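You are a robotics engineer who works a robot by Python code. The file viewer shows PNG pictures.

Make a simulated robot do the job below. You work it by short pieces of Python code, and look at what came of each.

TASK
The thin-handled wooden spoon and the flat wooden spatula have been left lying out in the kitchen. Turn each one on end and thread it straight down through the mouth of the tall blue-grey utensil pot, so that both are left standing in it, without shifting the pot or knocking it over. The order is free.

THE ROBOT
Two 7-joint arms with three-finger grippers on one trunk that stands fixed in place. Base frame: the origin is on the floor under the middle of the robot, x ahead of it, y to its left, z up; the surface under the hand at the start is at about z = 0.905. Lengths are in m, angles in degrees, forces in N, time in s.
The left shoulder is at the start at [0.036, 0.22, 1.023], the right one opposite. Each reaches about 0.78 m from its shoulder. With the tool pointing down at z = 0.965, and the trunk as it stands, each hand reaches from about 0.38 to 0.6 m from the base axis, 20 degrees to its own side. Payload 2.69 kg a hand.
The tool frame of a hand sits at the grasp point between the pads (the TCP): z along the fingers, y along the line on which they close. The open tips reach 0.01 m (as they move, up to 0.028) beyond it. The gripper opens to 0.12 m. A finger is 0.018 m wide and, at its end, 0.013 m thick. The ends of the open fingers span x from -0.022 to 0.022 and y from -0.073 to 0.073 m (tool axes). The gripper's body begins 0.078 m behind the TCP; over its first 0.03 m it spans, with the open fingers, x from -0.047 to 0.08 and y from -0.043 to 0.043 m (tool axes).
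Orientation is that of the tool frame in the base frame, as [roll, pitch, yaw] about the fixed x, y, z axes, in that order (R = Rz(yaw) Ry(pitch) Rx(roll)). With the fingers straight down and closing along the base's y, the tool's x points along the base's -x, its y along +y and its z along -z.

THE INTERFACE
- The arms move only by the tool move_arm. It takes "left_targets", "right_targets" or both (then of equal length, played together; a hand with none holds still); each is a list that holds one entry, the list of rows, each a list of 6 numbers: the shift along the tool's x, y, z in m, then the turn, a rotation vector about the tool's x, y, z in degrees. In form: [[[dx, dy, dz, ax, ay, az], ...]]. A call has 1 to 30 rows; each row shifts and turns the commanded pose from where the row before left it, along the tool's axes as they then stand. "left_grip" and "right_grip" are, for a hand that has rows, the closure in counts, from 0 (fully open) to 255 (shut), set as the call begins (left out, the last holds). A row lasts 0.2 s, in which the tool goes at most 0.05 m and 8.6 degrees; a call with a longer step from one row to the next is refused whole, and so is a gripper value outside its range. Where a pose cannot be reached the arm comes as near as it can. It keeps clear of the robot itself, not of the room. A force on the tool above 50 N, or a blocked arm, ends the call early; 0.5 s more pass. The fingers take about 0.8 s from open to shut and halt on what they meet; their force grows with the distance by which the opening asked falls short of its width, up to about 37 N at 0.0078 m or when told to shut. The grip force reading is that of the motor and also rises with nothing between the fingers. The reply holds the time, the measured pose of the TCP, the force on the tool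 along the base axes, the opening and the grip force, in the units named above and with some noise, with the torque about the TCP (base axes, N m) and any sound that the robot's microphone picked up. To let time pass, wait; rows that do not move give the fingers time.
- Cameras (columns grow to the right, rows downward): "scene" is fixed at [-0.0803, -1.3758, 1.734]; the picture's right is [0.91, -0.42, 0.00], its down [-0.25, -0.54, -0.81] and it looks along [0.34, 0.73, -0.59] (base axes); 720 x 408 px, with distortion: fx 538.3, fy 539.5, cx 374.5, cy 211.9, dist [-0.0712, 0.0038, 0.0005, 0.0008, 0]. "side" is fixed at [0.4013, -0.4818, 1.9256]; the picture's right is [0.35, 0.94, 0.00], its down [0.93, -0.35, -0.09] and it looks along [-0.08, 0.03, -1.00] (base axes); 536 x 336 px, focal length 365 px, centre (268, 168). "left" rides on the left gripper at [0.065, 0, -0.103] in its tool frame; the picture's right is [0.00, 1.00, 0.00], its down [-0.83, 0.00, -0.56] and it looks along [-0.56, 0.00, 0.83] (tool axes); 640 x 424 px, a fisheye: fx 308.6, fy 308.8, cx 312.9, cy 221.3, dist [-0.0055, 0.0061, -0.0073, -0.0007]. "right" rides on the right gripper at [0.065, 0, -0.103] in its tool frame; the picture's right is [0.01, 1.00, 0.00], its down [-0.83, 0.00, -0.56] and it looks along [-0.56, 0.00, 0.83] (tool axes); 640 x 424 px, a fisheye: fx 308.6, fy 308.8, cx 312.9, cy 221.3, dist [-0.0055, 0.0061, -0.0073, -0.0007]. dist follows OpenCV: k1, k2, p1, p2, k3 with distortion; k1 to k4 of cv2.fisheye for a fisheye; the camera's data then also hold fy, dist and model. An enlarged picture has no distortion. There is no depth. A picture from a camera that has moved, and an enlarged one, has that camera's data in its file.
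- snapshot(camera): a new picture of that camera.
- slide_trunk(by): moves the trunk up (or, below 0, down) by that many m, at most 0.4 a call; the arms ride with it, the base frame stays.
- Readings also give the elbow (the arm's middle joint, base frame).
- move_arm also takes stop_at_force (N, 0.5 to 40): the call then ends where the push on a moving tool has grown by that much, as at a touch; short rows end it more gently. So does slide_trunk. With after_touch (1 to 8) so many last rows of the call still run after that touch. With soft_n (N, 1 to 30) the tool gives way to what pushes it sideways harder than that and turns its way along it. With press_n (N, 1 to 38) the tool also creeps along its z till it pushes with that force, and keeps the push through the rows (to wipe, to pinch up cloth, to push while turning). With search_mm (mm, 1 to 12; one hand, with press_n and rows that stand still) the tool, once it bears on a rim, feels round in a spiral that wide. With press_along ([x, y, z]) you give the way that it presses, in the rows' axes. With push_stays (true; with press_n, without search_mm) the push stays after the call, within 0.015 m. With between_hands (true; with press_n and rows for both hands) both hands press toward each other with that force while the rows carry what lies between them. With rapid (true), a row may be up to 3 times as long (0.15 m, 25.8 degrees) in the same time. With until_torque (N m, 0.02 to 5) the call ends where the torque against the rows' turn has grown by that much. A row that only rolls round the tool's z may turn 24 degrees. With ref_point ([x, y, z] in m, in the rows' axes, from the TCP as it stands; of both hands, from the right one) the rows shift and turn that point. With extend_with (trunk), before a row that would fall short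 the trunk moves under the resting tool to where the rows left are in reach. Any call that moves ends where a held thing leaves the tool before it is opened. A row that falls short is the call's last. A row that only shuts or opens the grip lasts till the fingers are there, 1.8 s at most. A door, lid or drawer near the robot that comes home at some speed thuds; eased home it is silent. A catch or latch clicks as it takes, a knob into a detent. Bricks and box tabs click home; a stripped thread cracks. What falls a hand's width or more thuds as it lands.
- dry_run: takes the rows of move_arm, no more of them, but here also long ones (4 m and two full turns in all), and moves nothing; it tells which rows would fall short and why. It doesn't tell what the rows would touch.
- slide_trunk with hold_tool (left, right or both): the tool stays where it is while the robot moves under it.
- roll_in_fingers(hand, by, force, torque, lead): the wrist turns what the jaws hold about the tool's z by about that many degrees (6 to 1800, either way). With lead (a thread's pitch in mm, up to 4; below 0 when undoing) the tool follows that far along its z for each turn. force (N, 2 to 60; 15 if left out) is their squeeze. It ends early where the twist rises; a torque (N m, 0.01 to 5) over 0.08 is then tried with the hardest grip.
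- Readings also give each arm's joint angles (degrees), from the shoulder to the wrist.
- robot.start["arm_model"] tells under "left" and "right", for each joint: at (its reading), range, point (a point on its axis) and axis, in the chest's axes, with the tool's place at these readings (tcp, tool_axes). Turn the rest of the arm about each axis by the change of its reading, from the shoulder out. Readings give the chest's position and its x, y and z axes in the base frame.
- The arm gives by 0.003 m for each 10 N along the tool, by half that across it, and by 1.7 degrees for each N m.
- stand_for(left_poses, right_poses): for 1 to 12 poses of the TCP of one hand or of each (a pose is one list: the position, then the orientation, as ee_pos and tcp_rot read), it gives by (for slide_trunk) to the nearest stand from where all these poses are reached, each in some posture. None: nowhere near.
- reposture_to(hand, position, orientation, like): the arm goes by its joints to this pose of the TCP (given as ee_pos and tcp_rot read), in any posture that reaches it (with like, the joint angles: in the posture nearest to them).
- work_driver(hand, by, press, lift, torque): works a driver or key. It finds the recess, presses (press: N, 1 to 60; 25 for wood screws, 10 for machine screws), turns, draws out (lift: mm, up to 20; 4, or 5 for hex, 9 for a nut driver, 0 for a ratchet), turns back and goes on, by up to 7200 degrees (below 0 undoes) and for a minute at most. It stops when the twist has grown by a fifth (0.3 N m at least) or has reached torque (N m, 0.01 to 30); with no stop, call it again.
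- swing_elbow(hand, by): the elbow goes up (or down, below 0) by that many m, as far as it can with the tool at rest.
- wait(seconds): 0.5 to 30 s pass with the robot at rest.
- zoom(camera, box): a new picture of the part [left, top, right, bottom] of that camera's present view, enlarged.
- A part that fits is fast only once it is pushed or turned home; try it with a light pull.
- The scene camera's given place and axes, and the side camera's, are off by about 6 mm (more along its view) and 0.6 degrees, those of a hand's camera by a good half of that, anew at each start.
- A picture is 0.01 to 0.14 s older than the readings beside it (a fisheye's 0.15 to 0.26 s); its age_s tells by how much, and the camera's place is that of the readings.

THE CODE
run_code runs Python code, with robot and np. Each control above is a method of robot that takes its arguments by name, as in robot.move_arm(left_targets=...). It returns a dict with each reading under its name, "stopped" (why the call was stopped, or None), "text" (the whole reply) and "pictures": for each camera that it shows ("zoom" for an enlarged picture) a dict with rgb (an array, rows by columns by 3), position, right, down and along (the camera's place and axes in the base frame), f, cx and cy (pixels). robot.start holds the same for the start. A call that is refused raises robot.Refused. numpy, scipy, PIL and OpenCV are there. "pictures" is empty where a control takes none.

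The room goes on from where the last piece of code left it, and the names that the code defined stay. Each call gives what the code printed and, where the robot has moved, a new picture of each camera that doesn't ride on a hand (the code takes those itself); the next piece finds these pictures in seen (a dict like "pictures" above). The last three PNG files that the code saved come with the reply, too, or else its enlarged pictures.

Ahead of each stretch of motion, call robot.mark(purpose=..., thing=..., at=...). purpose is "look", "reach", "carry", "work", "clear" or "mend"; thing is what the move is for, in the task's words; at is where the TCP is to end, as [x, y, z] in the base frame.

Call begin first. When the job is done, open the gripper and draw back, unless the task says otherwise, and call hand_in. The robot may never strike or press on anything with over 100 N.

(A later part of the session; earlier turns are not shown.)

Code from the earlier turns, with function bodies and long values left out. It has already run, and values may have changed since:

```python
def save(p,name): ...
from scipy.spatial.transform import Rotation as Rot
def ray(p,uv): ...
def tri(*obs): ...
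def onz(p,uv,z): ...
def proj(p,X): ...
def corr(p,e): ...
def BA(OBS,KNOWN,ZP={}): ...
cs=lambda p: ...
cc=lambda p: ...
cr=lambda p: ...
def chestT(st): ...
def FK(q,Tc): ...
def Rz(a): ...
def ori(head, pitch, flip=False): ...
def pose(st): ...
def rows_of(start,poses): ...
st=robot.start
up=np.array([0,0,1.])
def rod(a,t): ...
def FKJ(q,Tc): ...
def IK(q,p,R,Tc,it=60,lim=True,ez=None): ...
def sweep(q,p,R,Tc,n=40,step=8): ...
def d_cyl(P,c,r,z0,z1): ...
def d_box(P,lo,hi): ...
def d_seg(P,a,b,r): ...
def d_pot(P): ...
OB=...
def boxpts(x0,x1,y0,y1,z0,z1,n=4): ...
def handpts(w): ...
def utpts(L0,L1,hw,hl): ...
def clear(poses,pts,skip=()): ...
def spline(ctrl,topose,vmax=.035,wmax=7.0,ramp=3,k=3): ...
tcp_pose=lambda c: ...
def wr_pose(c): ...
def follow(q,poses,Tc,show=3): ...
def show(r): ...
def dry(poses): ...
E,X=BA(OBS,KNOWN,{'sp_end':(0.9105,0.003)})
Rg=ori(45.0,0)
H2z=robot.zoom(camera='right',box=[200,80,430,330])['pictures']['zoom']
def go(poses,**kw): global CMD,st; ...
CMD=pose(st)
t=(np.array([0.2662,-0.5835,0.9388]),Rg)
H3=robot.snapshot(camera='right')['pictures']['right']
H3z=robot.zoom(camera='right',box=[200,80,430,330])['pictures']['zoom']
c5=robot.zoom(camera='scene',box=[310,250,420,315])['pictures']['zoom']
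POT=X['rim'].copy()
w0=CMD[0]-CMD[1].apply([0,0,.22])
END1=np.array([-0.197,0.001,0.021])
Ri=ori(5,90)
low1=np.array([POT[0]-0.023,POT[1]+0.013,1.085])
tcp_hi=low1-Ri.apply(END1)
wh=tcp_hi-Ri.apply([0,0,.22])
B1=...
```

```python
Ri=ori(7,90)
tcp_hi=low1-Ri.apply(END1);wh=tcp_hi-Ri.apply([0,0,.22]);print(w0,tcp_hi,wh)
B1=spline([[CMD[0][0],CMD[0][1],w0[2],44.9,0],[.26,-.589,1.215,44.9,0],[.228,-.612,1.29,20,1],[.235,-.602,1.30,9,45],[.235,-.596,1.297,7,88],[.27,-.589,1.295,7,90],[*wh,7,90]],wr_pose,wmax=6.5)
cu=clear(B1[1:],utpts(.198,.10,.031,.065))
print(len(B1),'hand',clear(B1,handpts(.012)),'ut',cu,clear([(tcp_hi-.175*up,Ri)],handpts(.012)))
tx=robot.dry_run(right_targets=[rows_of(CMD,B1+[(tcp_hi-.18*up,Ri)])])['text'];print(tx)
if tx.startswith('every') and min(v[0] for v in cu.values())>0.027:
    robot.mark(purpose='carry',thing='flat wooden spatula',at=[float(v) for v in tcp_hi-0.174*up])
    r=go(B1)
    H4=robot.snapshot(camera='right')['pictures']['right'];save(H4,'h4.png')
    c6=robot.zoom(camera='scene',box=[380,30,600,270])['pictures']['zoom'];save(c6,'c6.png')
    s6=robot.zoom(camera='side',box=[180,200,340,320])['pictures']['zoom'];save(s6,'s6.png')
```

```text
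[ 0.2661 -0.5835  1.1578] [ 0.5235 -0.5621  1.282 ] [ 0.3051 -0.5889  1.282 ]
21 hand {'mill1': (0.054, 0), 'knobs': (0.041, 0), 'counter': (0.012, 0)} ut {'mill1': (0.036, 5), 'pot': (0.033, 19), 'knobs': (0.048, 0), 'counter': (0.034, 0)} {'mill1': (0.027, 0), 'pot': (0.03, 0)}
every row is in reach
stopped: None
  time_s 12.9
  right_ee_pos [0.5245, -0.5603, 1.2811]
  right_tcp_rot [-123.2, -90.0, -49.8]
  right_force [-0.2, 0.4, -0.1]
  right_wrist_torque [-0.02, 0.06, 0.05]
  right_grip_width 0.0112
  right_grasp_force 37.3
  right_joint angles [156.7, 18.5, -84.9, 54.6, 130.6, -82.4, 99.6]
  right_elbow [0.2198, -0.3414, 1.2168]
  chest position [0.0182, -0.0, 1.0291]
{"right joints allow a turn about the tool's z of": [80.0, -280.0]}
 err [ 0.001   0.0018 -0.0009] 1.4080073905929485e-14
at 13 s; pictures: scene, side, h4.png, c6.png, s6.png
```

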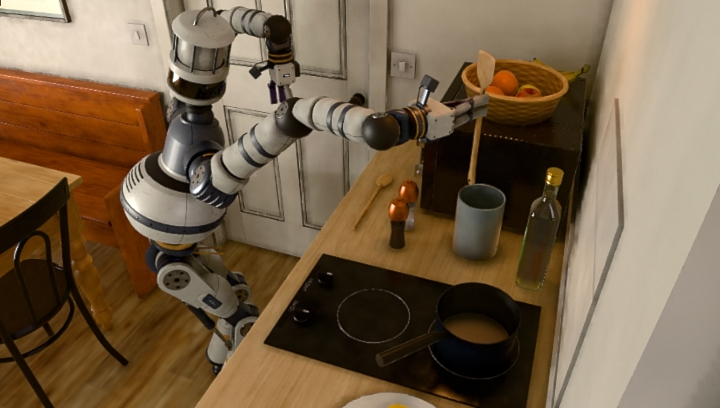

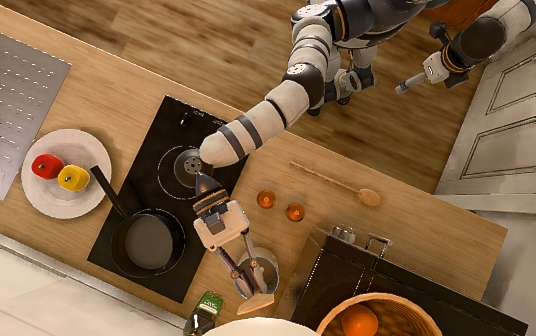

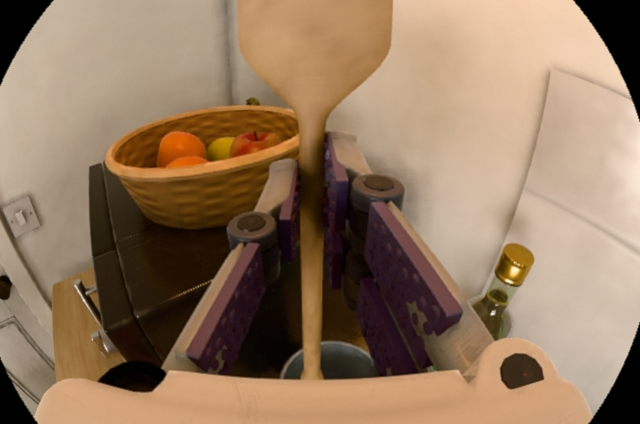

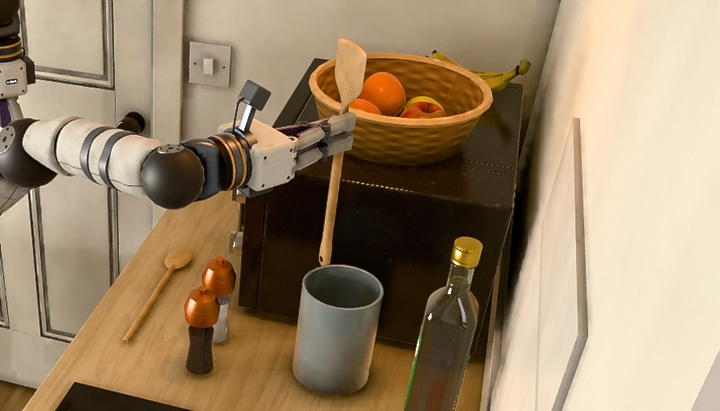

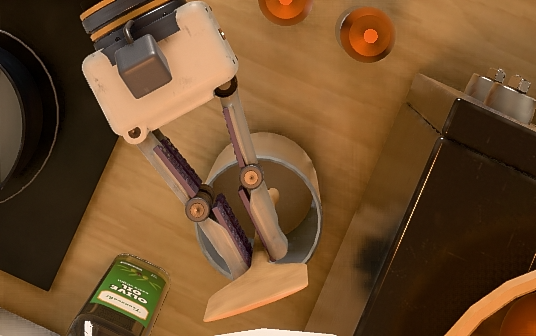

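```python
p,R=pose(st)
tip=p+R.apply(END1);print('tip',tip,proj(cc(c6),tip),proj(cs(s6),tip))
print('seen tip',onz(cc(c6),(324,266),tip[2]))
for uv in [(281,377),(330,342),(372,355)]:
    x=onz(cr(H4),uv,1.055);print(x,np.linalg.norm(x-POT))
def lean(p,R,END,az,ang,yaw,n,slide=(0,0,0)):
    tip=p+R.apply(END);out=[]
    ax=np.cross(up,[np.cos(np.radians(az)),np.sin(np.radians(az)),0])
    for s in (1-np.cos(np.linspace(0,np.pi,n+1)[1:]))/2:
        R2=Rot.from_rotvec(ax*ang*s,degrees=True)*Rz(yaw*s)*R
        out.append((tip+np.array(slide)*s-R2.apply(END),R2))
    return out
pl=p.copy();pl[2]=0.911+0.197
for ang in (15,18,21,24):
  for yaw in (0,-15,-25):
    Ls=lean(pl,R,END1,-28,ang,yaw,6,(-.010,.005,0))
    print(ang,yaw,clear(Ls,handpts(.012)),'open',clear(Ls[-1:],handpts(.043)),'ut',clear(Ls[-1:],utpts(.12,.10,.031,.065)))
```

```text
tip [ 0.5455 -0.5587  1.0841] [[324.8834 266.2307]] [[265.1278 195.2248]]
seen tip [ 0.5447 -0.5578  1.0841]
[ 0.5732 -0.5238  1.055 ] 0.050046763313821345
[ 0.6242 -0.569   1.055 ] 0.05701994377700354
[ 0.611  -0.6156  1.055 ] 0.0605235948364278
15 0 {'mill1': (0.028, 0), 'pot': (0.029, 5)} open {'mill1': (0.056, 0), 'pot': (0.022, 0), 'oven': (0.056, 0)} ut {'pot': (0.024, 0), 'oven': (0.054, 0)}
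15 -15 {'mill1': (0.025, 3), 'pot': (0.031, 0)} open {'mill1': (0.03, 0), 'pot': (0.024, 0), 'oven': (0.051, 0)} ut {'pot': (0.024, 0), 'oven': (0.05, 0)}
15 -25 {'mill1': (0.014, 2), 'mill2': (0.053, 5), 'pot': (0.031, 0)} open {'mill1': (0.029, 0), 'mill2': (0.053, 0), 'pot': (0.026, 0), 'oven': (0.049, 0)} ut {'pot': (0.024, 0), 'oven': (0.048, 0)}
18 0 {'mill1': (0.029, 0), 'pot': (0.024, 5)} open {'pot': (0.015, 0), 'oven': (0.053, 0)} ut {'pot': (0.027, 0), 'oven': (0.05, 0)}
18 -15 {'mill1': (0.027, 0), 'pot': (0.026, 5)} open {'mill1': (0.039, 0), 'pot': (0.018, 0), 'oven': (0.048, 0)} ut {'pot': (0.028, 0), 'oven': (0.045, 0)}
18 -25 {'mill1': (0.018, 2), 'mill2': (0.058, 5), 'pot': (0.028, 5), 'oven': (0.059, 5)} open {'mill1': (0.036, 0), 'mill2': (0.058, 0), 'pot': (0.02, 0), 'oven': (0.046, 0)} ut {'pot': (0.028, 0), 'oven': (0.043, 0)}
21 0 {'mill1': (0.029, 0), 'pot': (0.016, 5), 'oven': (0.059, 5)} open {'pot': (0.01, 0), 'oven': (0.05, 0), 'bottle': (0.059, 0)} ut {'pot': (0.021, 0), 'oven': (0.046, 0)}
21 -15 {'mill1': (0.028, 0), 'pot': (0.018, 5), 'oven': (0.057, 5)} open {'mill1': (0.048, 0), 'pot': (0.013, 0), 'oven': (0.045, 0)} ut {'pot': (0.021, 0), 'oven': (0.041, 0)}
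21 -25 {'mill1': (0.022, 2), 'pot': (0.02, 5), 'oven': (0.056, 5)} open {'mill1': (0.045, 0), 'pot': (0.015, 0), 'oven': (0.043, 0)} ut {'pot': (0.022, 0), 'oven': (0.04, 0)}
24 0 {'mill1': (0.03, 0), 'pot': (0.009, 5), 'oven': (0.056, 5)} open {'pot': (0.008, 0), 'oven': (0.047, 0), 'bottle': (0.051, 0)} ut {'pot': (0.012, 0), 'oven': (0.042, 0), 'bottle': (0.058, 0)}
24 -15 {'mill1': (0.028, 0), 'pot': (0.011, 5), 'oven': (0.054, 5)} open {'mill1': (0.057, 0), 'pot': (0.009, 0), 'oven': (0.042, 0)} ut {'pot': (0.013, 0), 'oven': (0.037, 0), 'bottle': (0.058, 0)}
24 -25 {'mill1': (0.026, 2), 'pot': (0.013, 5), 'oven': (0.054, 5)} open {'mill1': (0.053, 0), 'pot': (0.011, 0), 'oven': (0.04, 0)} ut {'pot': (0.013, 0), 'oven': (0.035, 0), 'bottle': (0.058, 0)}
at 13 s; pictures: none, as the robot has not moved
```

```python
def line(a,b,R,n):
    return [(a+(b-a)*s,R) for s in (1-np.cos(np.linspace(0,np.pi,n+1)[1:]))/2]
a=CMD[0].copy();b=np.array([0.5235,-0.5615,1.126])
D=line(a,b,Ri,9);dry(D)
r=go(D)
if not r['stopped'] and np.linalg.norm(r['right_force'])<2.5:
    a=CMD[0].copy()
    r=go([(a-up*d,Ri) for d in (0.004,0.008,0.011,0.013,0.015,0.0165,0.018,0.0195,0.021,0.0225,0.024)],stop_at_force=2.0)
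H5=robot.snapshot(camera='right')['pictures']['right'];save(H5,'h5.png')
c7=robot.zoom(camera='scene',box=[340,110,580,280])['pictures']['zoom'];save(c7,'c7.png')
s7=robot.zoom(camera='side',box=[180,200,340,320])['pictures']['zoom'];save(s7,'s7.png')
```

```text
every row is in reach
stopped: None
  time_s 15.0
  right_ee_pos [0.5221, -0.5625, 1.1261]
  right_tcp_rot [160.9, -89.9, 26.2]
  right_force [-0.1, 0.3, 1.0]
  right_wrist_torque [-0.02, -0.01, 0.0]
  right_grip_width 0.0112
  right_grasp_force 37.4
  right_joint angles [146.3, 16.2, -74.7, 79.5, 138.6, -92.0, 74.8]
  right_elbow [0.2594, -0.33, 1.1779]
  chest position [0.0182, -0.0001, 1.0289]
{"right joints allow a turn about the tool's z of": [110.0, -260.0]}
 err [-0.0014 -0.001   0.0001] 0.14142134726242936
stopped: stopped in row 11 (right hand): the force on the tool changed by as much as was asked; the commanded pose now lies on the row's line, as far along as the tool got
  time_s 18.0
  right_ee_pos [0.5218, -0.5613, 1.1032]
  right_tcp_rot [112.1, -89.9, 74.8]
  right_force [0.4, -0.1, 1.9]
  right_wrist_torque [0.0, -0.05, 0.02]
  right_grip_width 0.0112
  right_grasp_force 37.3
  right_joint angles [143.8, 16.5, -73.2, 81.3, 140.5, -93.4, 72.0]
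  right_elbow [0.2657, -0.33, 1.1684]
  chest position [0.0179, -0.0, 1.0293]
{"right joints allow a turn about the tool's z of": [110.0, -260.0], 'stopped in row 11 (right hand)': "the force on the tool changed by as much as was asked; the commanded pose now lies on the row's line, as far along as the tool got"}
 err [-0.0003  0.0012  0.0011] 0.1414213472624333
at 18 s; pictures: scene, side, h5.png, c7.png, s7.png
```

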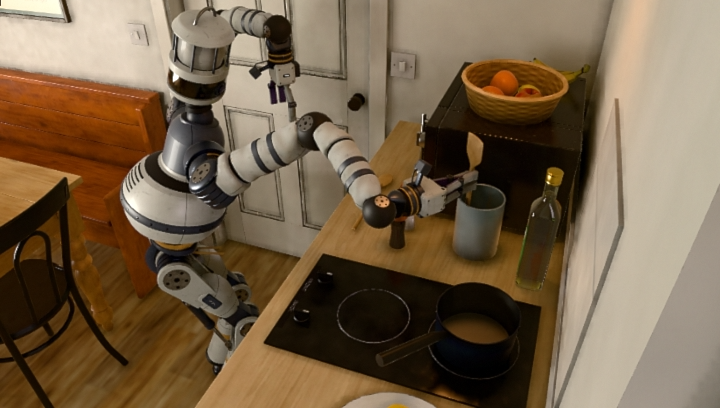

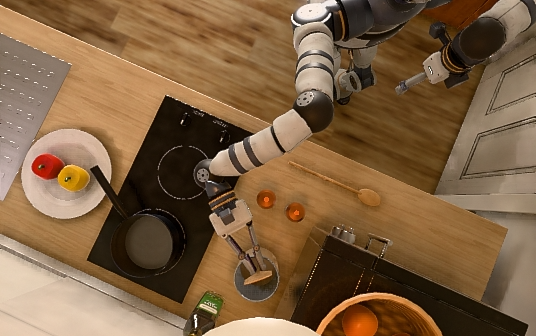

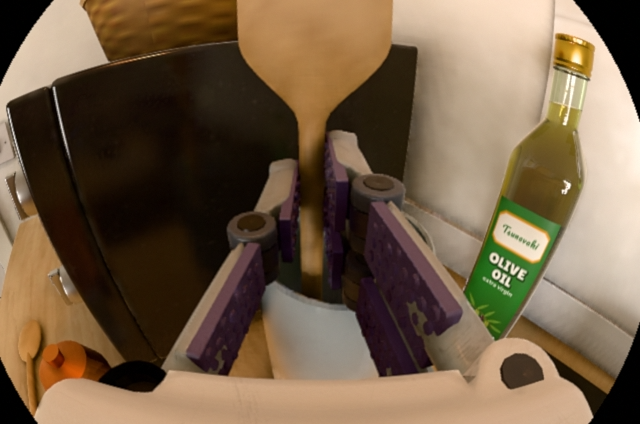

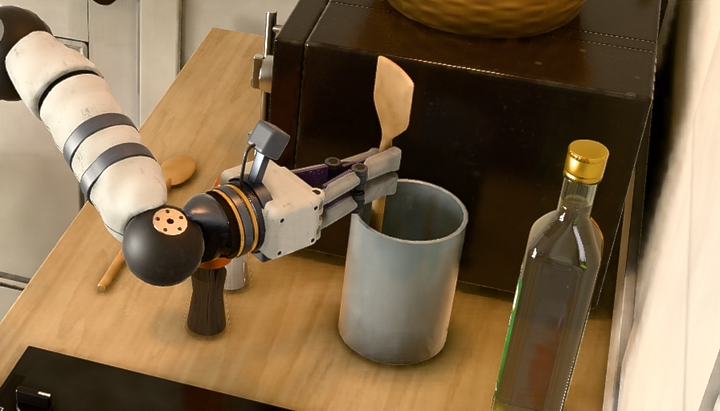

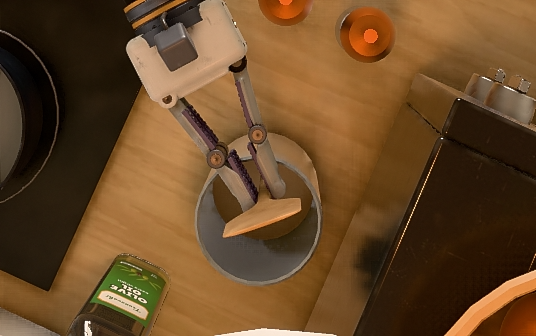

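```python
p,R=CMD
Ls=lean(p,R,END1,-30,21,-18,8,(-.006,.003,0))
Ls=[(a+up*0.002,b) for a,b in Ls]
print(clear(Ls,handpts(.012)),'open',clear(Ls[-1:],handpts(.043)),'ut',clear(Ls[-1:],utpts(.12,.10,.031,.065)))
tx=robot.dry_run(right_targets=[rows_of(CMD,Ls)])['text'];print(tx)
if tx.startswith('every'):
    robot.mark(purpose='carry',thing='flat wooden spatula',at=[float(v) for v in Ls[-1][0]])
    r=go(Ls)
    H5=robot.snapshot(camera='right')['pictures']['right'];save(H5,'h5.png')
    c7=robot.zoom(camera='scene',box=[400,130,580,270])['pictures']['zoom'];save(c7,'c7.png')
    s7=robot.zoom(camera='side',box=[180,200,340,320])['pictures']['zoom'];save(s7,'s7.png')
```

```text
{'mill1': (0.025, 0), 'pot': (0.014, 7)} open {'mill1': (0.045, 0), 'pot': (0.01, 0), 'oven': (0.048, 0)} ut {'pot': (0.018, 0), 'oven': (0.045, 0), 'bottle': (0.056, 0)}
every row is in reach
stopped: None
  time_s 20.0
  right_ee_pos [0.5803, -0.5883, 1.0984]
  right_tcp_rot [-161.9, -68.9, -29.3]
  right_force [0.1, -0.1, 1.2]
  right_wrist_torque [-0.03, 0.0, -0.01]
  right_grip_width 0.0112
  right_grasp_force 36.7
  right_joint angles [140.3, 10.3, -80.2, 66.9, 124.8, -65.5, 105.0]
  right_elbow [0.2803, -0.2995, 1.1641]
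  chest position [0.0172, 0.0001, 1.0303]
{"right joints allow a turn about the tool's z of": [70.0, -300.0]}
 err [ 0.0015 -0.0005 -0.0009] 0.23086201116880864
at 20 s; pictures: scene, side, h5.png, c7.png, s7.png
```

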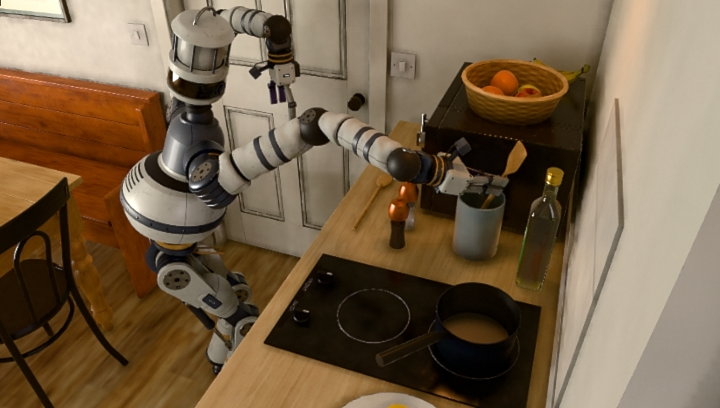

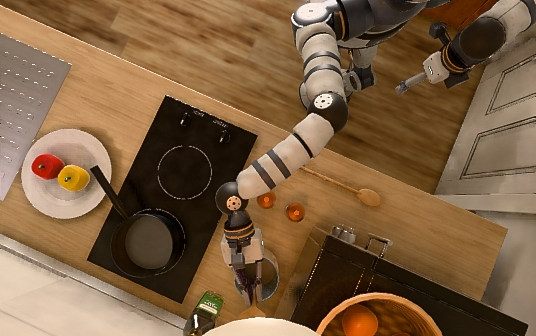

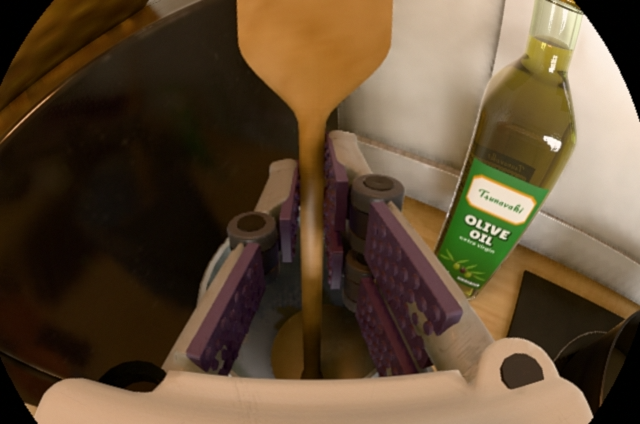

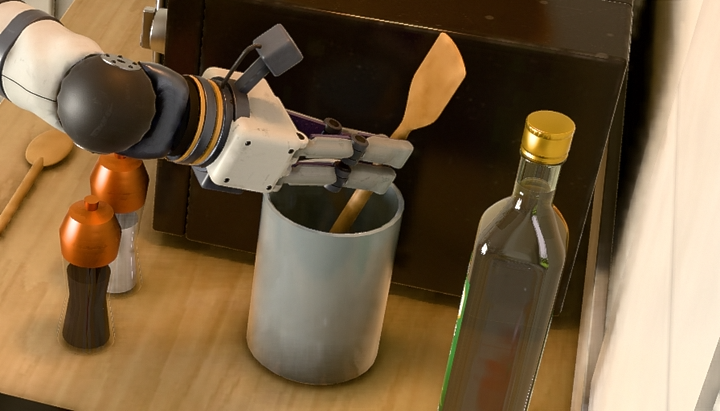

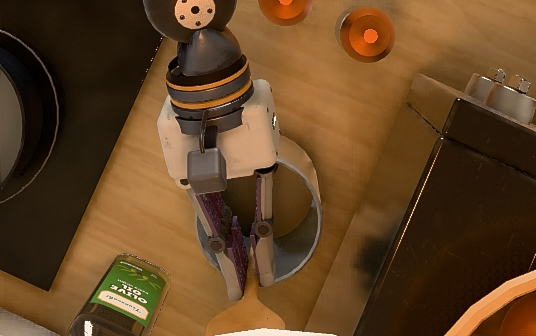

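```python
p,R=CMD
z=R.apply([0,0,1]);hd=np.degrees(np.arctan2(z[1],z[0]));pt=np.degrees(np.arccos(-z[2]));rl=(ori(hd,pt).inv()*R).as_rotvec(degrees=True)[2]
print(hd,pt,rl)
def wr_pose6(c):
    R=ori(c[3],c[4])*Rz(c[5]);return np.array(c[:3])+R.apply([0,0,.22]),R
w=p-R.apply([0,0,.22])
spoon_d=X['sp_neck']-X['sp_end'];spoon_d[2]=0;spoon_d/=np.linalg.norm(spoon_d);G2=X['sp_end']+0.186*spoon_d;G2[2]=0.931
print(w,G2)
cands={}
for nm,mid in {'a':[[.34,-.53,1.225,-8,66,rl],[.35,-.43,1.32,20,28,0],[.40,-.30,1.33,45,0,0],[G2[0]-.005,G2[1]+.003,1.28,45.4,0,0]],
               'b':[[.34,-.53,1.225,-8,66,rl],[.38,-.45,1.335,15,25,0],[.42,-.31,1.35,45,0,0],[G2[0]-.003,G2[1]+.006,1.29,45.4,0,0]],
               'c':[[.345,-.54,1.225,-8,66,rl],[.37,-.47,1.335,20,20,0],[.40,-.33,1.34,48,0,0],[G2[0]-.003,G2[1]+.003,1.29,45.4,0,0]]}.items():
    A3=spline([[*w,hd,pt,rl]]+mid+[[G2[0],G2[1],1.195,45.4,0,0]],wr_pose6);cands[nm]=A3
    print(nm,len(A3),clear(A3,handpts(.043)));dry(A3+[(G2,ori(45.4,0))])
```

```text
-9.992631615860395 69.99009243853386 6.8359986497047425
[ 0.3767 -0.5524  1.1737] [ 0.46   -0.2582  0.931 ]
a 19 {'mill1': (0.049, 0), 'mill2': (0.031, 9), 'pot': (0.016, 0), 'oven': (0.006, 6), 'ovenknob': (0.013, 7), 'counter': (0.038, 18)}
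right hand would fall short: row 15 (row 15: the arm would meet the other arm; short by 0.033 m and 4.0 degrees; another posture of the arm reaches the last pose; with extend_with the robot looks for a place from which the rows are in reach)
b 20 {'mill1': (0.049, 0), 'mill2': (0.041, 8), 'pot': (0.016, 0), 'oven': (0.005, 6), 'ovenknob': (0.012, 12), 'counter': (0.038, 19)}
right hand would fall short: row 16 (row 16: the arm would meet the other arm; short by 0.022 m and 1.0 degrees; another posture of the arm reaches the last pose; with extend_with the robot looks for a place from which the rows are in reach)
c 20 {'mill1': (0.05, 0), 'mill2': (0.034, 8), 'pot': (0.016, 0), 'oven': (0.023, 6), 'ovenknob': (0.027, 13), 'counter': (0.038, 19)}
right hand would fall short: row 16 (row 16: the arm would meet the other arm; short by 0.02 m and 1.0 degrees; another posture of the arm reaches the last pose; with extend_with the robot looks for a place from which the rows are in reach)
at 20 s; pictures: scene, side
```

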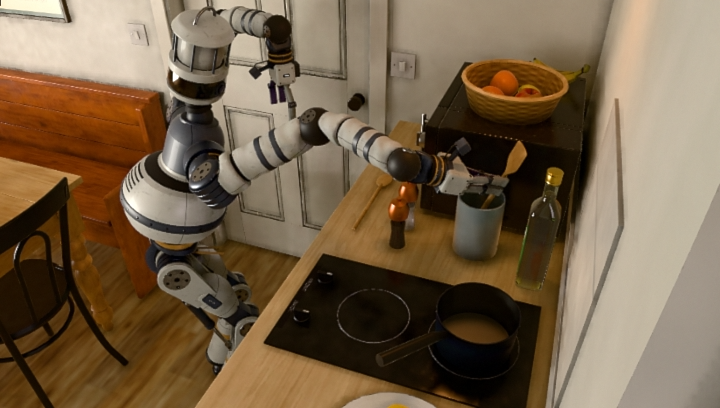

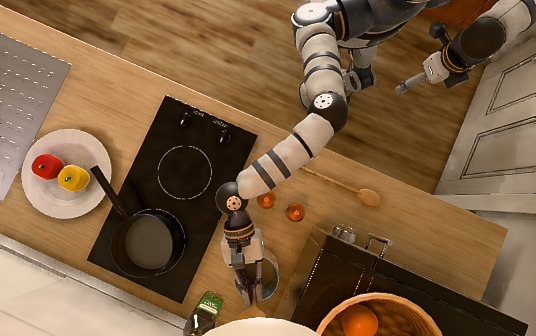

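```python
def lrows(n,m=12,v=(-0.03,0.10,0)):
    s=np.diff((1-np.cos(np.linspace(0,np.pi,m+1)))/2)
    return [[float(x) for x in np.r_[np.array(v)*k,0,0,0]] for k in s]+[[0.]*6]*(n-m)
for nm,mid in {'c':[[.345,-.54,1.225,-8,66,rl],[.37,-.47,1.335,20,20,0],[.40,-.33,1.34,48,0,0],[G2[0]-.003,G2[1]+.003,1.29,45.4,0,0]],
               'd':[[.335,-.54,1.225,-9,66,rl],[.36,-.475,1.335,12,18,0],[.39,-.325,1.335,50,0,0],[G2[0]-.008,G2[1]+.005,1.285,45.4,0,0]],
               }.items():
    A3=spline([[*w,hd,pt,rl]]+mid+[[G2[0],G2[1],1.19,45.4,0,0]],wr_pose6);cands[nm]=A3
    print(nm,len(A3),clear(A3,handpts(.043)))
    P=A3+[(G2,ori(45.4,0))]
    print(robot.dry_run(right_targets=[rows_of(CMD,P)],left_targets=[lrows(len(P))])['text'])
```

```text
c 20 {'mill1': (0.05, 0), 'mill2': (0.034, 8), 'pot': (0.016, 0), 'oven': (0.023, 6), 'ovenknob': (0.026, 13), 'counter': (0.033, 19)}
every row is in reach
d 21 {'mill1': (0.039, 9), 'mill2': (0.033, 8), 'pot': (0.015, 0), 'oven': (0.039, 6), 'ovenknob': (0.035, 14), 'counter': (0.033, 20)}
every row is in reach
at 20 s; pictures: scene, side
```

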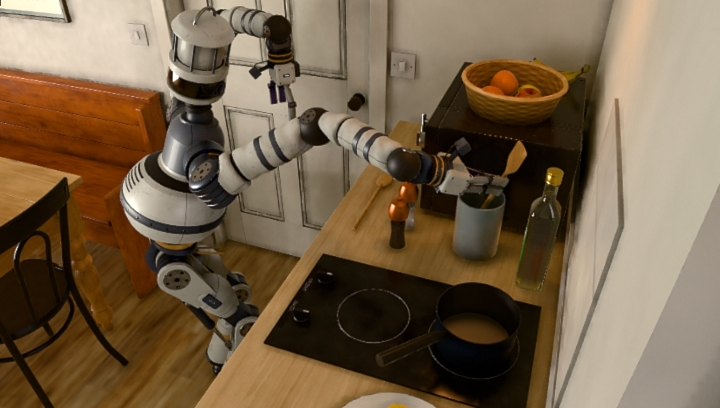

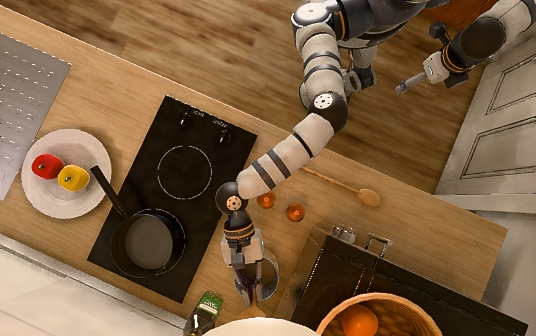

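```python
robot.mark(purpose='clear',thing='flat wooden spatula',at=[float(v) for v in CMD[0]])
r=go([CMD]*2,right_grip=172)
print(r['text'][-300:])
H5=robot.snapshot(camera='right')['pictures']['right'];save(H5,'h5.png')
c7=robot.zoom(camera='scene',box=[400,130,580,270])['pictures']['zoom'];save(c7,'c7.png')
s7=robot.zoom(camera='side',box=[180,200,340,320])['pictures']['zoom'];save(s7,'s7.png')
```

```text
stopped: None
  time_s 20.9
  right_ee_pos [0.5798, -0.5888, 1.0979]
  right_tcp_rot [-161.9, -69.0, -29.4]
  right_force [-0.6, 1.2, -0.2]
  right_wrist_torque [0.01, 0.02, 0.03]
  right_grip_width 0.0389
  right_grasp_force 0.1
  right_joint angles [140.4, 10.3, -80.1, 67.0, 124.8, -65.5, 104.9]
  right_elbow [0.2784, -0.2986, 1.1634]
  chest position [0.0173, 0.0, 1.0303]
{'left_mean force': [-0.02, -0.02, 0.1], 'right_mean force': [-0.04, -0.05, 1.06], "right joints allow a turn about the tool's z of": [70.0, -300.0]}
 err [-0.0005 -0.0005 -0.0005] 0.14142134726244063
3, -80.1, 67.0, 124.8, -65.5, 104.9]
right_elbow: [0.2784, -0.2986, 1.1634]
right joints allow a turn about the tool's z of: [70.0, -300.0]
trunk travel left (down, up): [-0.389, 0.049]
chest position: [0.0173, 0.0, 1.0303]
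chest axes: [[0.9421, 0.0, -0.3354], [0.0, 1.0, 0.0], [0.3354, 0.0, 0.9421]]
at 21 s; pictures: scene, side, h5.png, c7.png, s7.png
```

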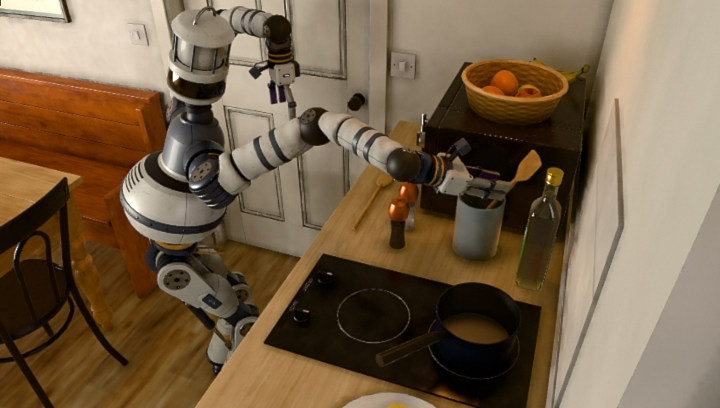

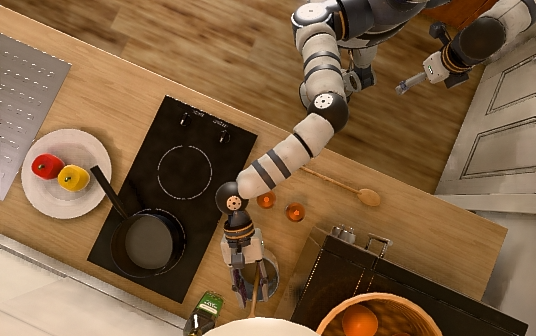

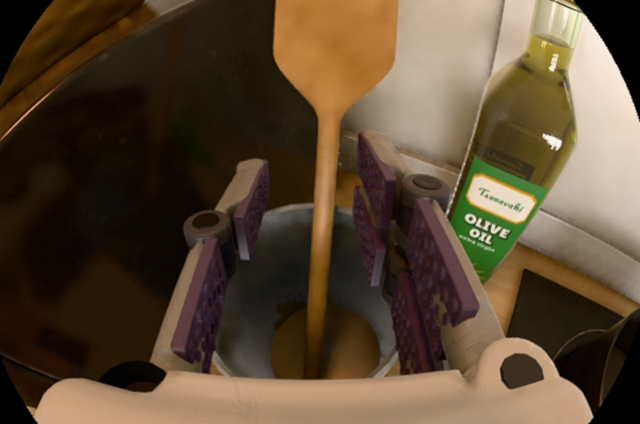

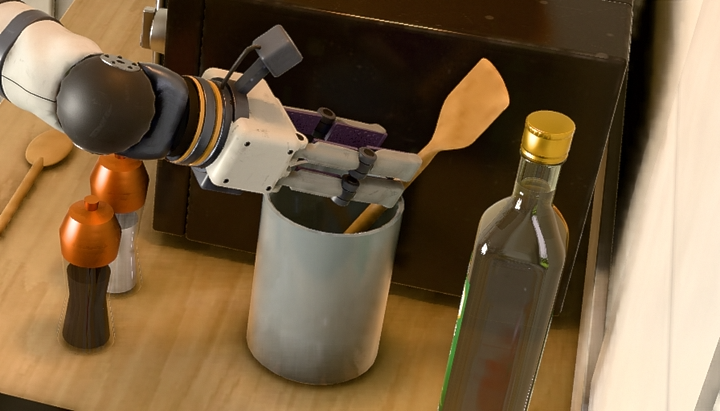

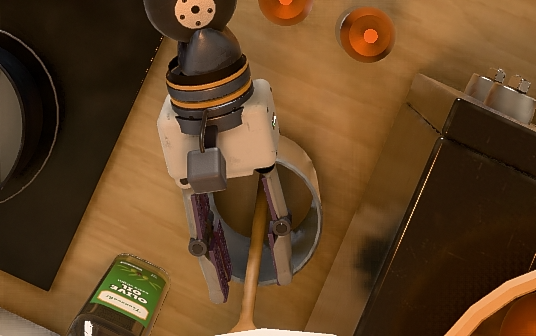

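```python
OB['spatula']=lambda P:d_seg(P,[.53,-.552,.908],[.665,-.63,1.165],.008)
A3=cands['d'];print(clear(A3,handpts(.039)))
tx=robot.dry_run(right_targets=[rows_of(CMD,A3)],left_targets=[lrows(len(A3))])['text'];print(tx)
if tx.startswith('every'):
    robot.mark(purpose='reach',thing='thin-handled wooden spoon',at=[float(v) for v in G2])
    r=go(A3,left_targets=[lrows(len(A3))]);print(r['left_ee_pos'])
    H6=robot.snapshot(camera='right')['pictures']['right'];save(H6,'h6.png')
    c8=robot.zoom(camera='scene',box=[340,130,580,270])['pictures']['zoom'];save(c8,'c8.png')
    s8=robot.zoom(camera='side',box=[200,220,330,330])['pictures']['zoom'];save(s8,'s8.png')
```

```text
{'mill1': (0.04, 9), 'mill2': (0.033, 8), 'pot': (0.016, 0), 'oven': (0.041, 7), 'ovenknob': (0.037, 14), 'counter': (0.033, 20), 'spatula': (0.019, 0)}
every row is in reach
stopped: None
  time_s 25.5
  right_ee_pos [0.4581, -0.2573, 0.971]
  right_tcp_rot [-179.7, -0.4, 45.9]
  right_force [0.5, 0.1, -0.6]
  right_wrist_torque [-0.01, -0.02, 0.02]
  right_grip_width 0.0389
  right_grasp_force 0.0
  right_joint angles [160.3, -23.4, -41.6, 83.4, 42.0, -79.3, 99.2]
  right_elbow [0.2262, -0.1232, 1.22]
  chest position [0.0167, 0.0003, 1.0293]
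{"left joints allow a turn about the tool's z of": [250.0, -100.0], "right joints allow a turn about the tool's z of": [70.0, -290.0]}
 err [-0.0019  0.0009  0.001 ] 0.7078454954762343
[0.3084, 0.0587, 1.0999]
at 26 s; pictures: scene, side, h6.png, c8.png, s8.png
```

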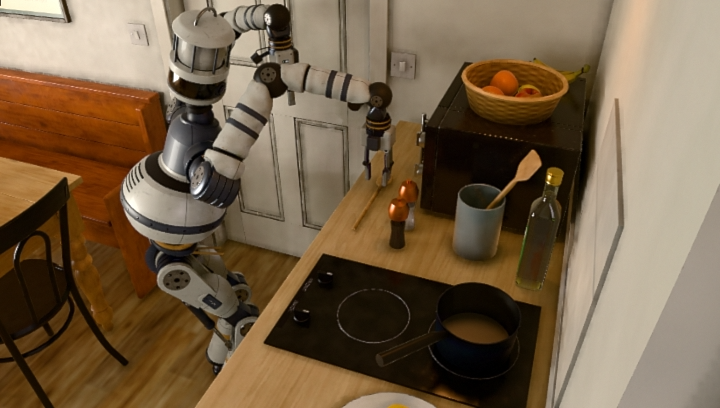

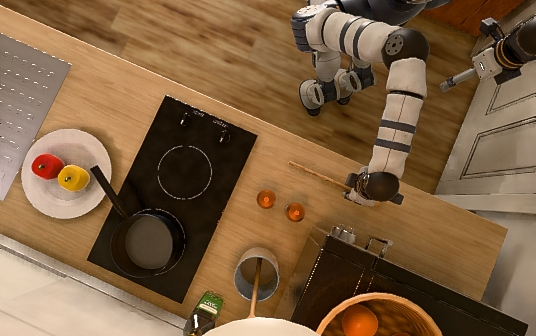

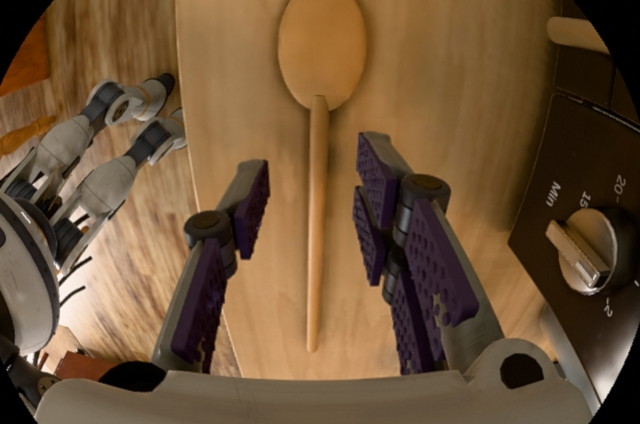

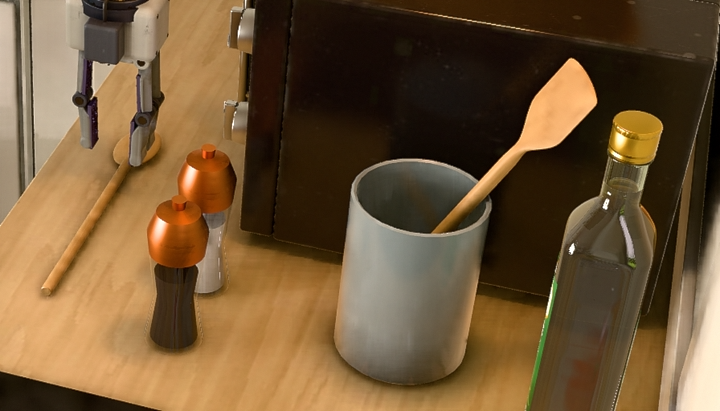

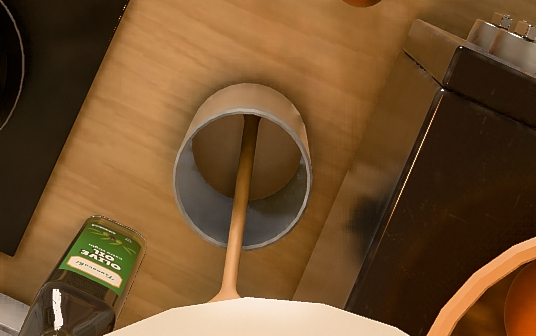

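```python
p,R=pose(st)
H6z=robot.zoom(camera='right',box=[200,80,430,360])['pictures']['zoom'];save(H6z,'h6z.png')
for uv in [(319.5,96),(319.5,111),(317.5,200),(312.5,351)]:
    x=onz(cr(H6),uv,0.909);print(uv,x,R.inv().apply(x-p))
print('rim now',onz(cs(s8),(243,178),1.055),POT)
nk=tri((cs(s8),(229,290)),(cc(c8),(521,148)));print('spat neck',nk)
print('rim contact',onz(cs(s8),(235,243),1.057),onz(cc(c8),(477,193),1.057))
o,d=ray(cs(s8),(252,116));o2,d2=ray(cc(c8),(440,230));o3,d3=ray(cc(c8),(521,148));n=np.cross(d2,d3)
lo=o+d*((o2-o)@n)/(d@n);print('low',lo);dd=(nk[0]-lo)/np.linalg.norm(nk[0]-lo);print(dd,np.degrees(np.arccos(dd[2])),np.degrees(np.arctan2(dd[1],dd[0])),'end',nk[0]-.226*dd)
```

```text
(319.5, 96) [ 0.4833 -0.2364  0.909 ] [0.0322 0.0039 0.0622]
(319.5, 111) [ 0.4778 -0.2423  0.909 ] [0.024  0.004  0.0621]
(317.5, 200) [ 0.4402 -0.2809  0.909 ] [-0.0299  0.0039  0.0618]
(312.5, 351) [ 0.327  -0.3957  0.909 ] [-0.1911  0.0025  0.0607]
rim now [ 0.5669 -0.573   1.055 ] [ 0.5674 -0.5736  1.055 ]
spat neck (array([ 0.6287, -0.6057,  1.1011]), [0.0003, 0.0003])
rim contact [ 0.6096 -0.5956  1.057 ] [ 0.6075 -0.5908  1.057 ]
low [ 0.5411 -0.5585  0.9461]
[ 0.4757 -0.2563  0.8414] 32.709215253440135 -28.31598479682577 end [ 0.5212 -0.5478  0.9109]
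at 26 s; pictures: h6z.png
```

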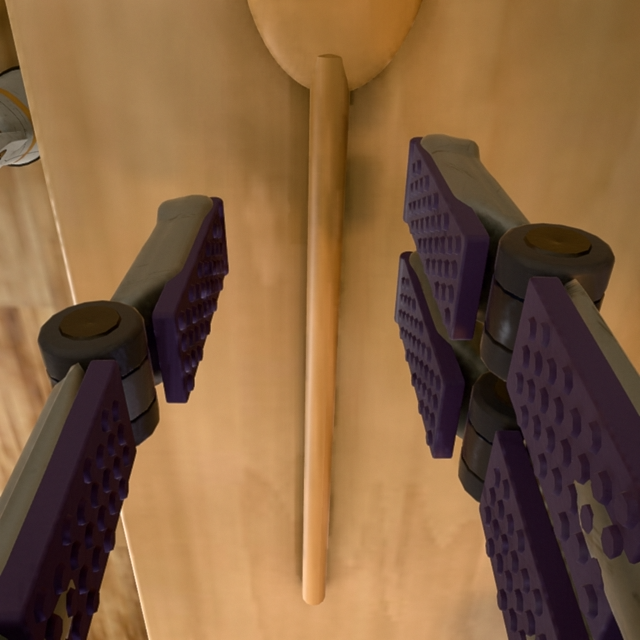

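```python
Rg2=ori(45.4,0)
G2=p+R.apply([-0.002,0.003,0.04]);G2[2]=0.930;print(G2)
a=CMD[0]
D=[(np.r_[(a+(G2-a)*s)[:2],z],Rg2) for s,z in [(.5,.957),(1,.944),(1,.939),(1,.9365),(1,.935),(1,.9338),(1,.9326),(1,.9314),(1,.9302),(1,.929),(1,.9278),(1,.9293)]]
dry(D)
r=go(D,stop_at_force=2.5,after_touch=1)
H7z=robot.zoom(camera='right',box=[200,80,430,360])['pictures']['zoom'];save(H7z,'h7z.png')
c9=robot.zoom(camera='scene',box=[330,160,430,235])['pictures']['zoom'];save(c9,'c9.png')
```

```text
[ 0.4589 -0.2605  0.93  ]
every row is in reach
stopped: None
  time_s 29.1
  right_ee_pos [0.4592, -0.2613, 0.9343]
  right_tcp_rot [179.9, 0.0, 45.3]
  right_force [-0.2, 0.3, -0.7]
  right_wrist_torque [0.01, 0.03, 0.02]
  right_grip_width 0.0389
  right_grasp_force 0.1
  right_joint angles [162.0, -17.8, -30.4, 87.2, 33.7, -68.4, 104.7]
  right_elbow [0.2293, -0.1445, 1.2327]
  chest position [0.0182, 0.0, 1.0294]
{"right joints allow a turn about the tool's z of": [70.0, -340.0], 'a touch in row 10; it went on from row 12': ''}
 err [ 0.0003 -0.0008  0.005 ] 0.14142134726242958
at 29 s; pictures: scene, side, h7z.png, c9.png
```

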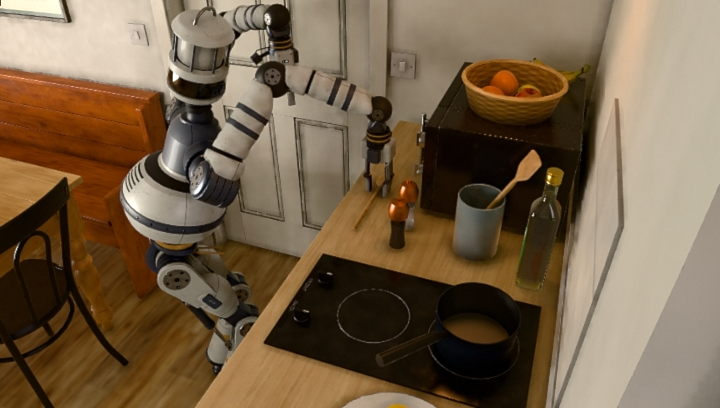

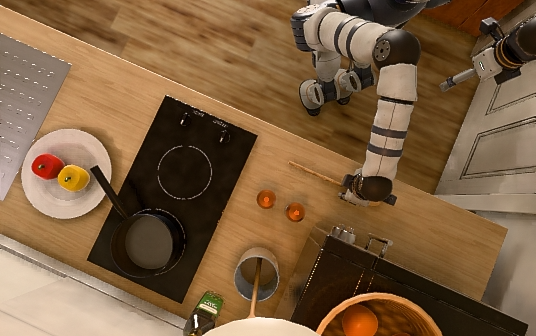

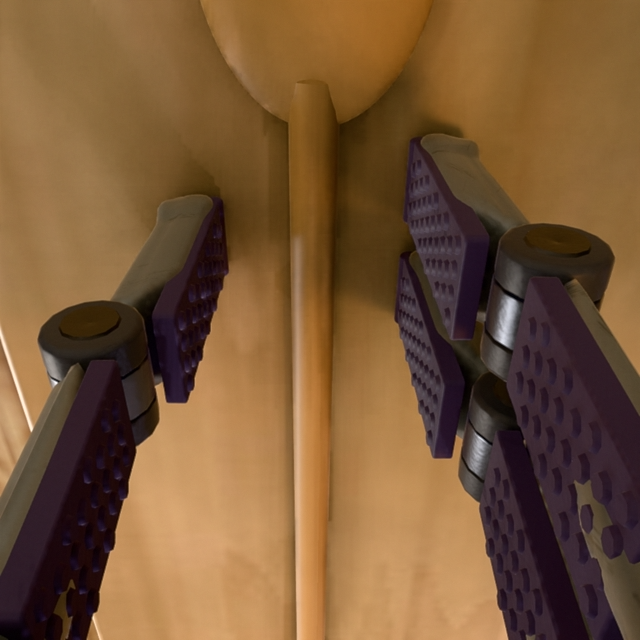

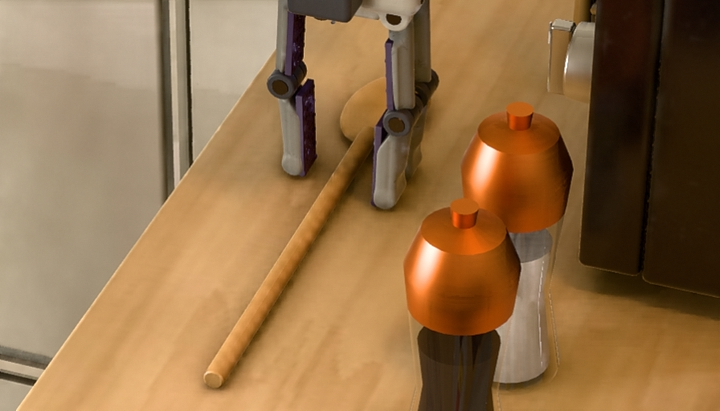

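```python
r=go([CMD],right_grip=255)
H8z=robot.zoom(camera='right',box=[200,80,430,390])['pictures']['zoom'];save(H8z,'h8z.png')
H8=robot.snapshot(camera='right')['pictures']['right'];save(H8,'h8.png')
c9=robot.zoom(camera='scene',box=[330,160,430,235])['pictures']['zoom'];save(c9,'c9.png')
```

```text
stopped: None
  time_s 30.1
  right_ee_pos [0.4592, -0.2613, 0.9344]
  right_tcp_rot [179.9, 0.0, 45.3]
  right_force [0.2, -0.2, 0.3]
  right_wrist_torque [0.02, 0.01, 0.0]
  right_grip_width 0.01
  right_grasp_force 36.7
  right_joint angles [162.0, -17.8, -30.4, 87.2, 33.8, -68.4, 104.7]
  right_elbow [0.2293, -0.1445, 1.2327]
  chest position [0.0183, 0.0, 1.0294]
{'left_mean force': [-0.13, 0.32, -0.13], 'right_mean force': [-0.06, 0.14, 0.35], "right joints allow a turn about the tool's z of": [70.0, -340.0]}
 err [0.     0.     0.0001] 0.0
at 30 s; pictures: scene, side, h8z.png, h8.png, c9.png
```

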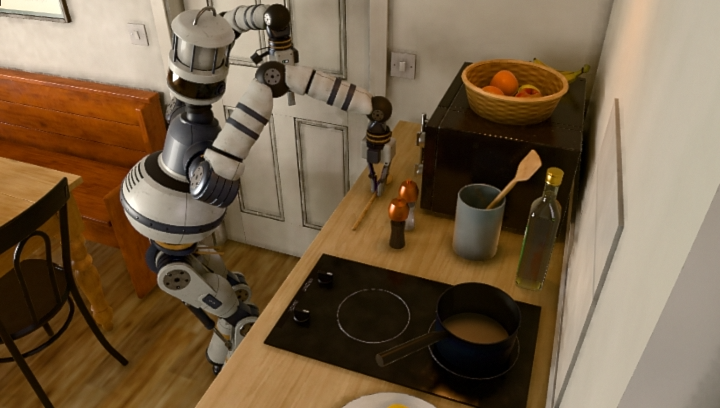

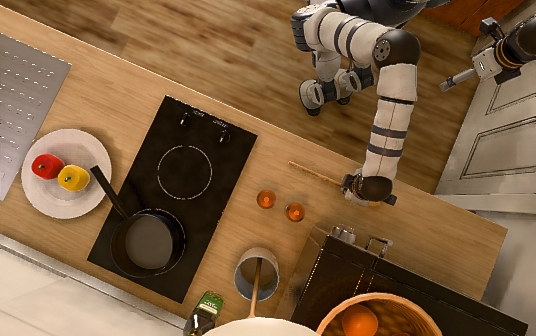

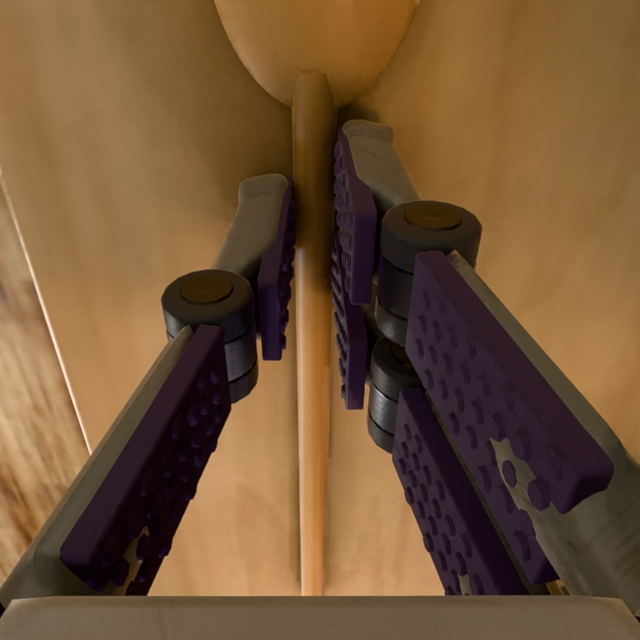

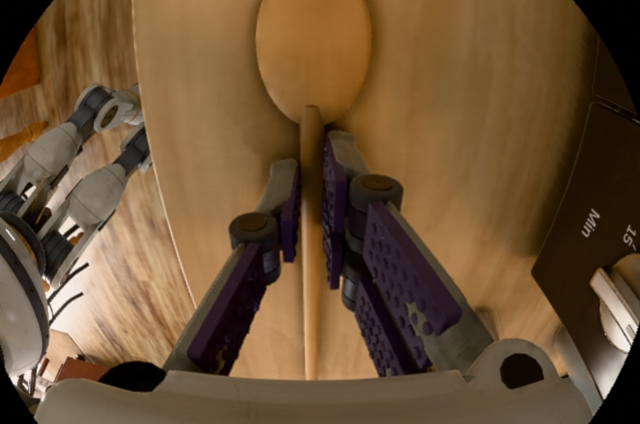

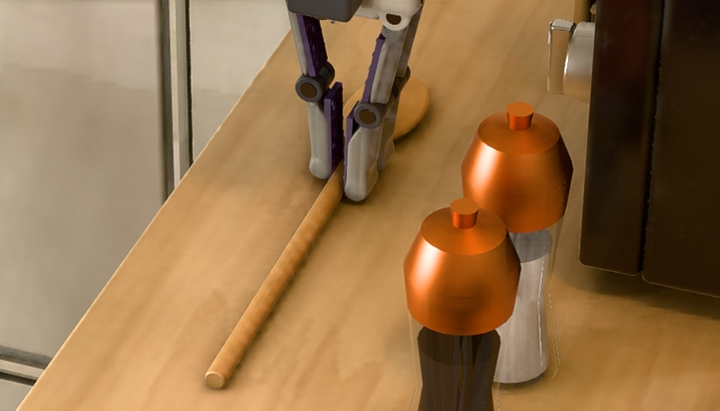

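```python
POT=np.array([0.5671,-0.5733,1.055])
sa=np.array([0.5235,-0.549,0.911]);sd=np.array([0.4757,-0.2563,0.8414]);av=np.array([.883,-.469,0]);bv=np.array([.469,.883,0])
OB['spatula']=lambda P:np.min([d_seg(P,sa,sa+.23*sd,.007),d_seg(P,sa,sa+.03*sd,.011)]+[d_seg(P,sa+.245*sd+k*bv,sa+.295*sd+k*bv,.006) for k in np.linspace(-.026,.026,7)],axis=0)
p,R=CMD
END2=R.inv().apply(np.array([0.3285,-0.3935,0.9103])-p);print(END2)
Ri=ori(2,90);low2=POT-0.018*av-0.027*bv;low2[2]=1.087
tcp_hi=low2-Ri.apply(END2);wh=tcp_hi-Ri.apply([0,0,.22]);print(low2,tcp_hi,wh)
sp=utpts(.186,.092,.024,.065)
for nm,mid in {'a':[[p[0]-.006,p[1],1.23,45.3,0],[.395,-.305,1.30,45,2],[.275,-.43,1.305,40,20],[.215,-.585,1.30,14,50],[.235,-.595,1.295,2,88],[.27,-.597,1.29,2,90]],
               'b':[[p[0]-.006,p[1],1.24,45.3,0],[.40,-.305,1.32,45,2],[.29,-.44,1.33,38,20],[.22,-.585,1.315,12,52],[.235,-.595,1.295,2,88],[.27,-.597,1.29,2,90]]}.items():
    B2=spline([[p[0],p[1],p[2]+.22,45.3,0]]+mid+[[*wh,2,90]],wr_pose,wmax=6.5);cands[nm]=B2
    print(nm,len(B2),'hand',clear(B2,handpts(.012)),'ut',clear(B2[1:],sp))
    lowp=tcp_hi-.178*up
    Ls=lean(lowp,Ri,END2,-21,19,-16,4,-.007*av)
    dry(B2+[(lowp,Ri)]+Ls[1::2])
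D=line(tcp_hi,lowp,Ri,8)
print('down',clear(D,handpts(.012)),clear(D,sp,['counter']))
print('lean',clear(Ls,handpts(.012)),clear(Ls[-1:],handpts(.032)),clear(Ls,sp,['counter']))
```

```text
[-0.1859  0.      0.0241]
[ 0.5385 -0.5887  1.087 ] [ 0.5145 -0.5895  1.2729] [ 0.2946 -0.5972  1.2729]
a 23 hand {'mill1': (0.047, 10), 'ovenknob': (0.043, 0), 'counter': (0.009, 0)} ut {'mill1': (0.041, 13), 'pot': (0.033, 21), 'ovenknob': (0.049, 7), 'counter': (0.031, 0)}
every row is in reach
b 23 hand {'mill1': (0.059, 10), 'ovenknob': (0.043, 0), 'counter': (0.009, 0)} ut {'mill1': (0.044, 14), 'pot': (0.033, 21), 'oven': (0.054, 9), 'ovenknob': (0.034, 7), 'counter': (0.032, 0)}
every row is in reach
down {'mill1': (0.039, 7), 'pot': (0.018, 7), 'spatula': (0.056, 7)} {'pot': (0.007, 2), 'spatula': (0.014, 7)}
lean {'mill1': (0.035, 2), 'pot': (0.007, 3), 'spatula': (0.013, 3)} {'mill1': (0.038, 0), 'pot': (0.007, 0), 'bottle': (0.056, 0), 'spatula': (0.013, 0)} {'pot': (0.003, 3), 'bottle': (0.052, 3), 'spatula': (0.01, 3)}
at 30 s; pictures: scene, side
```

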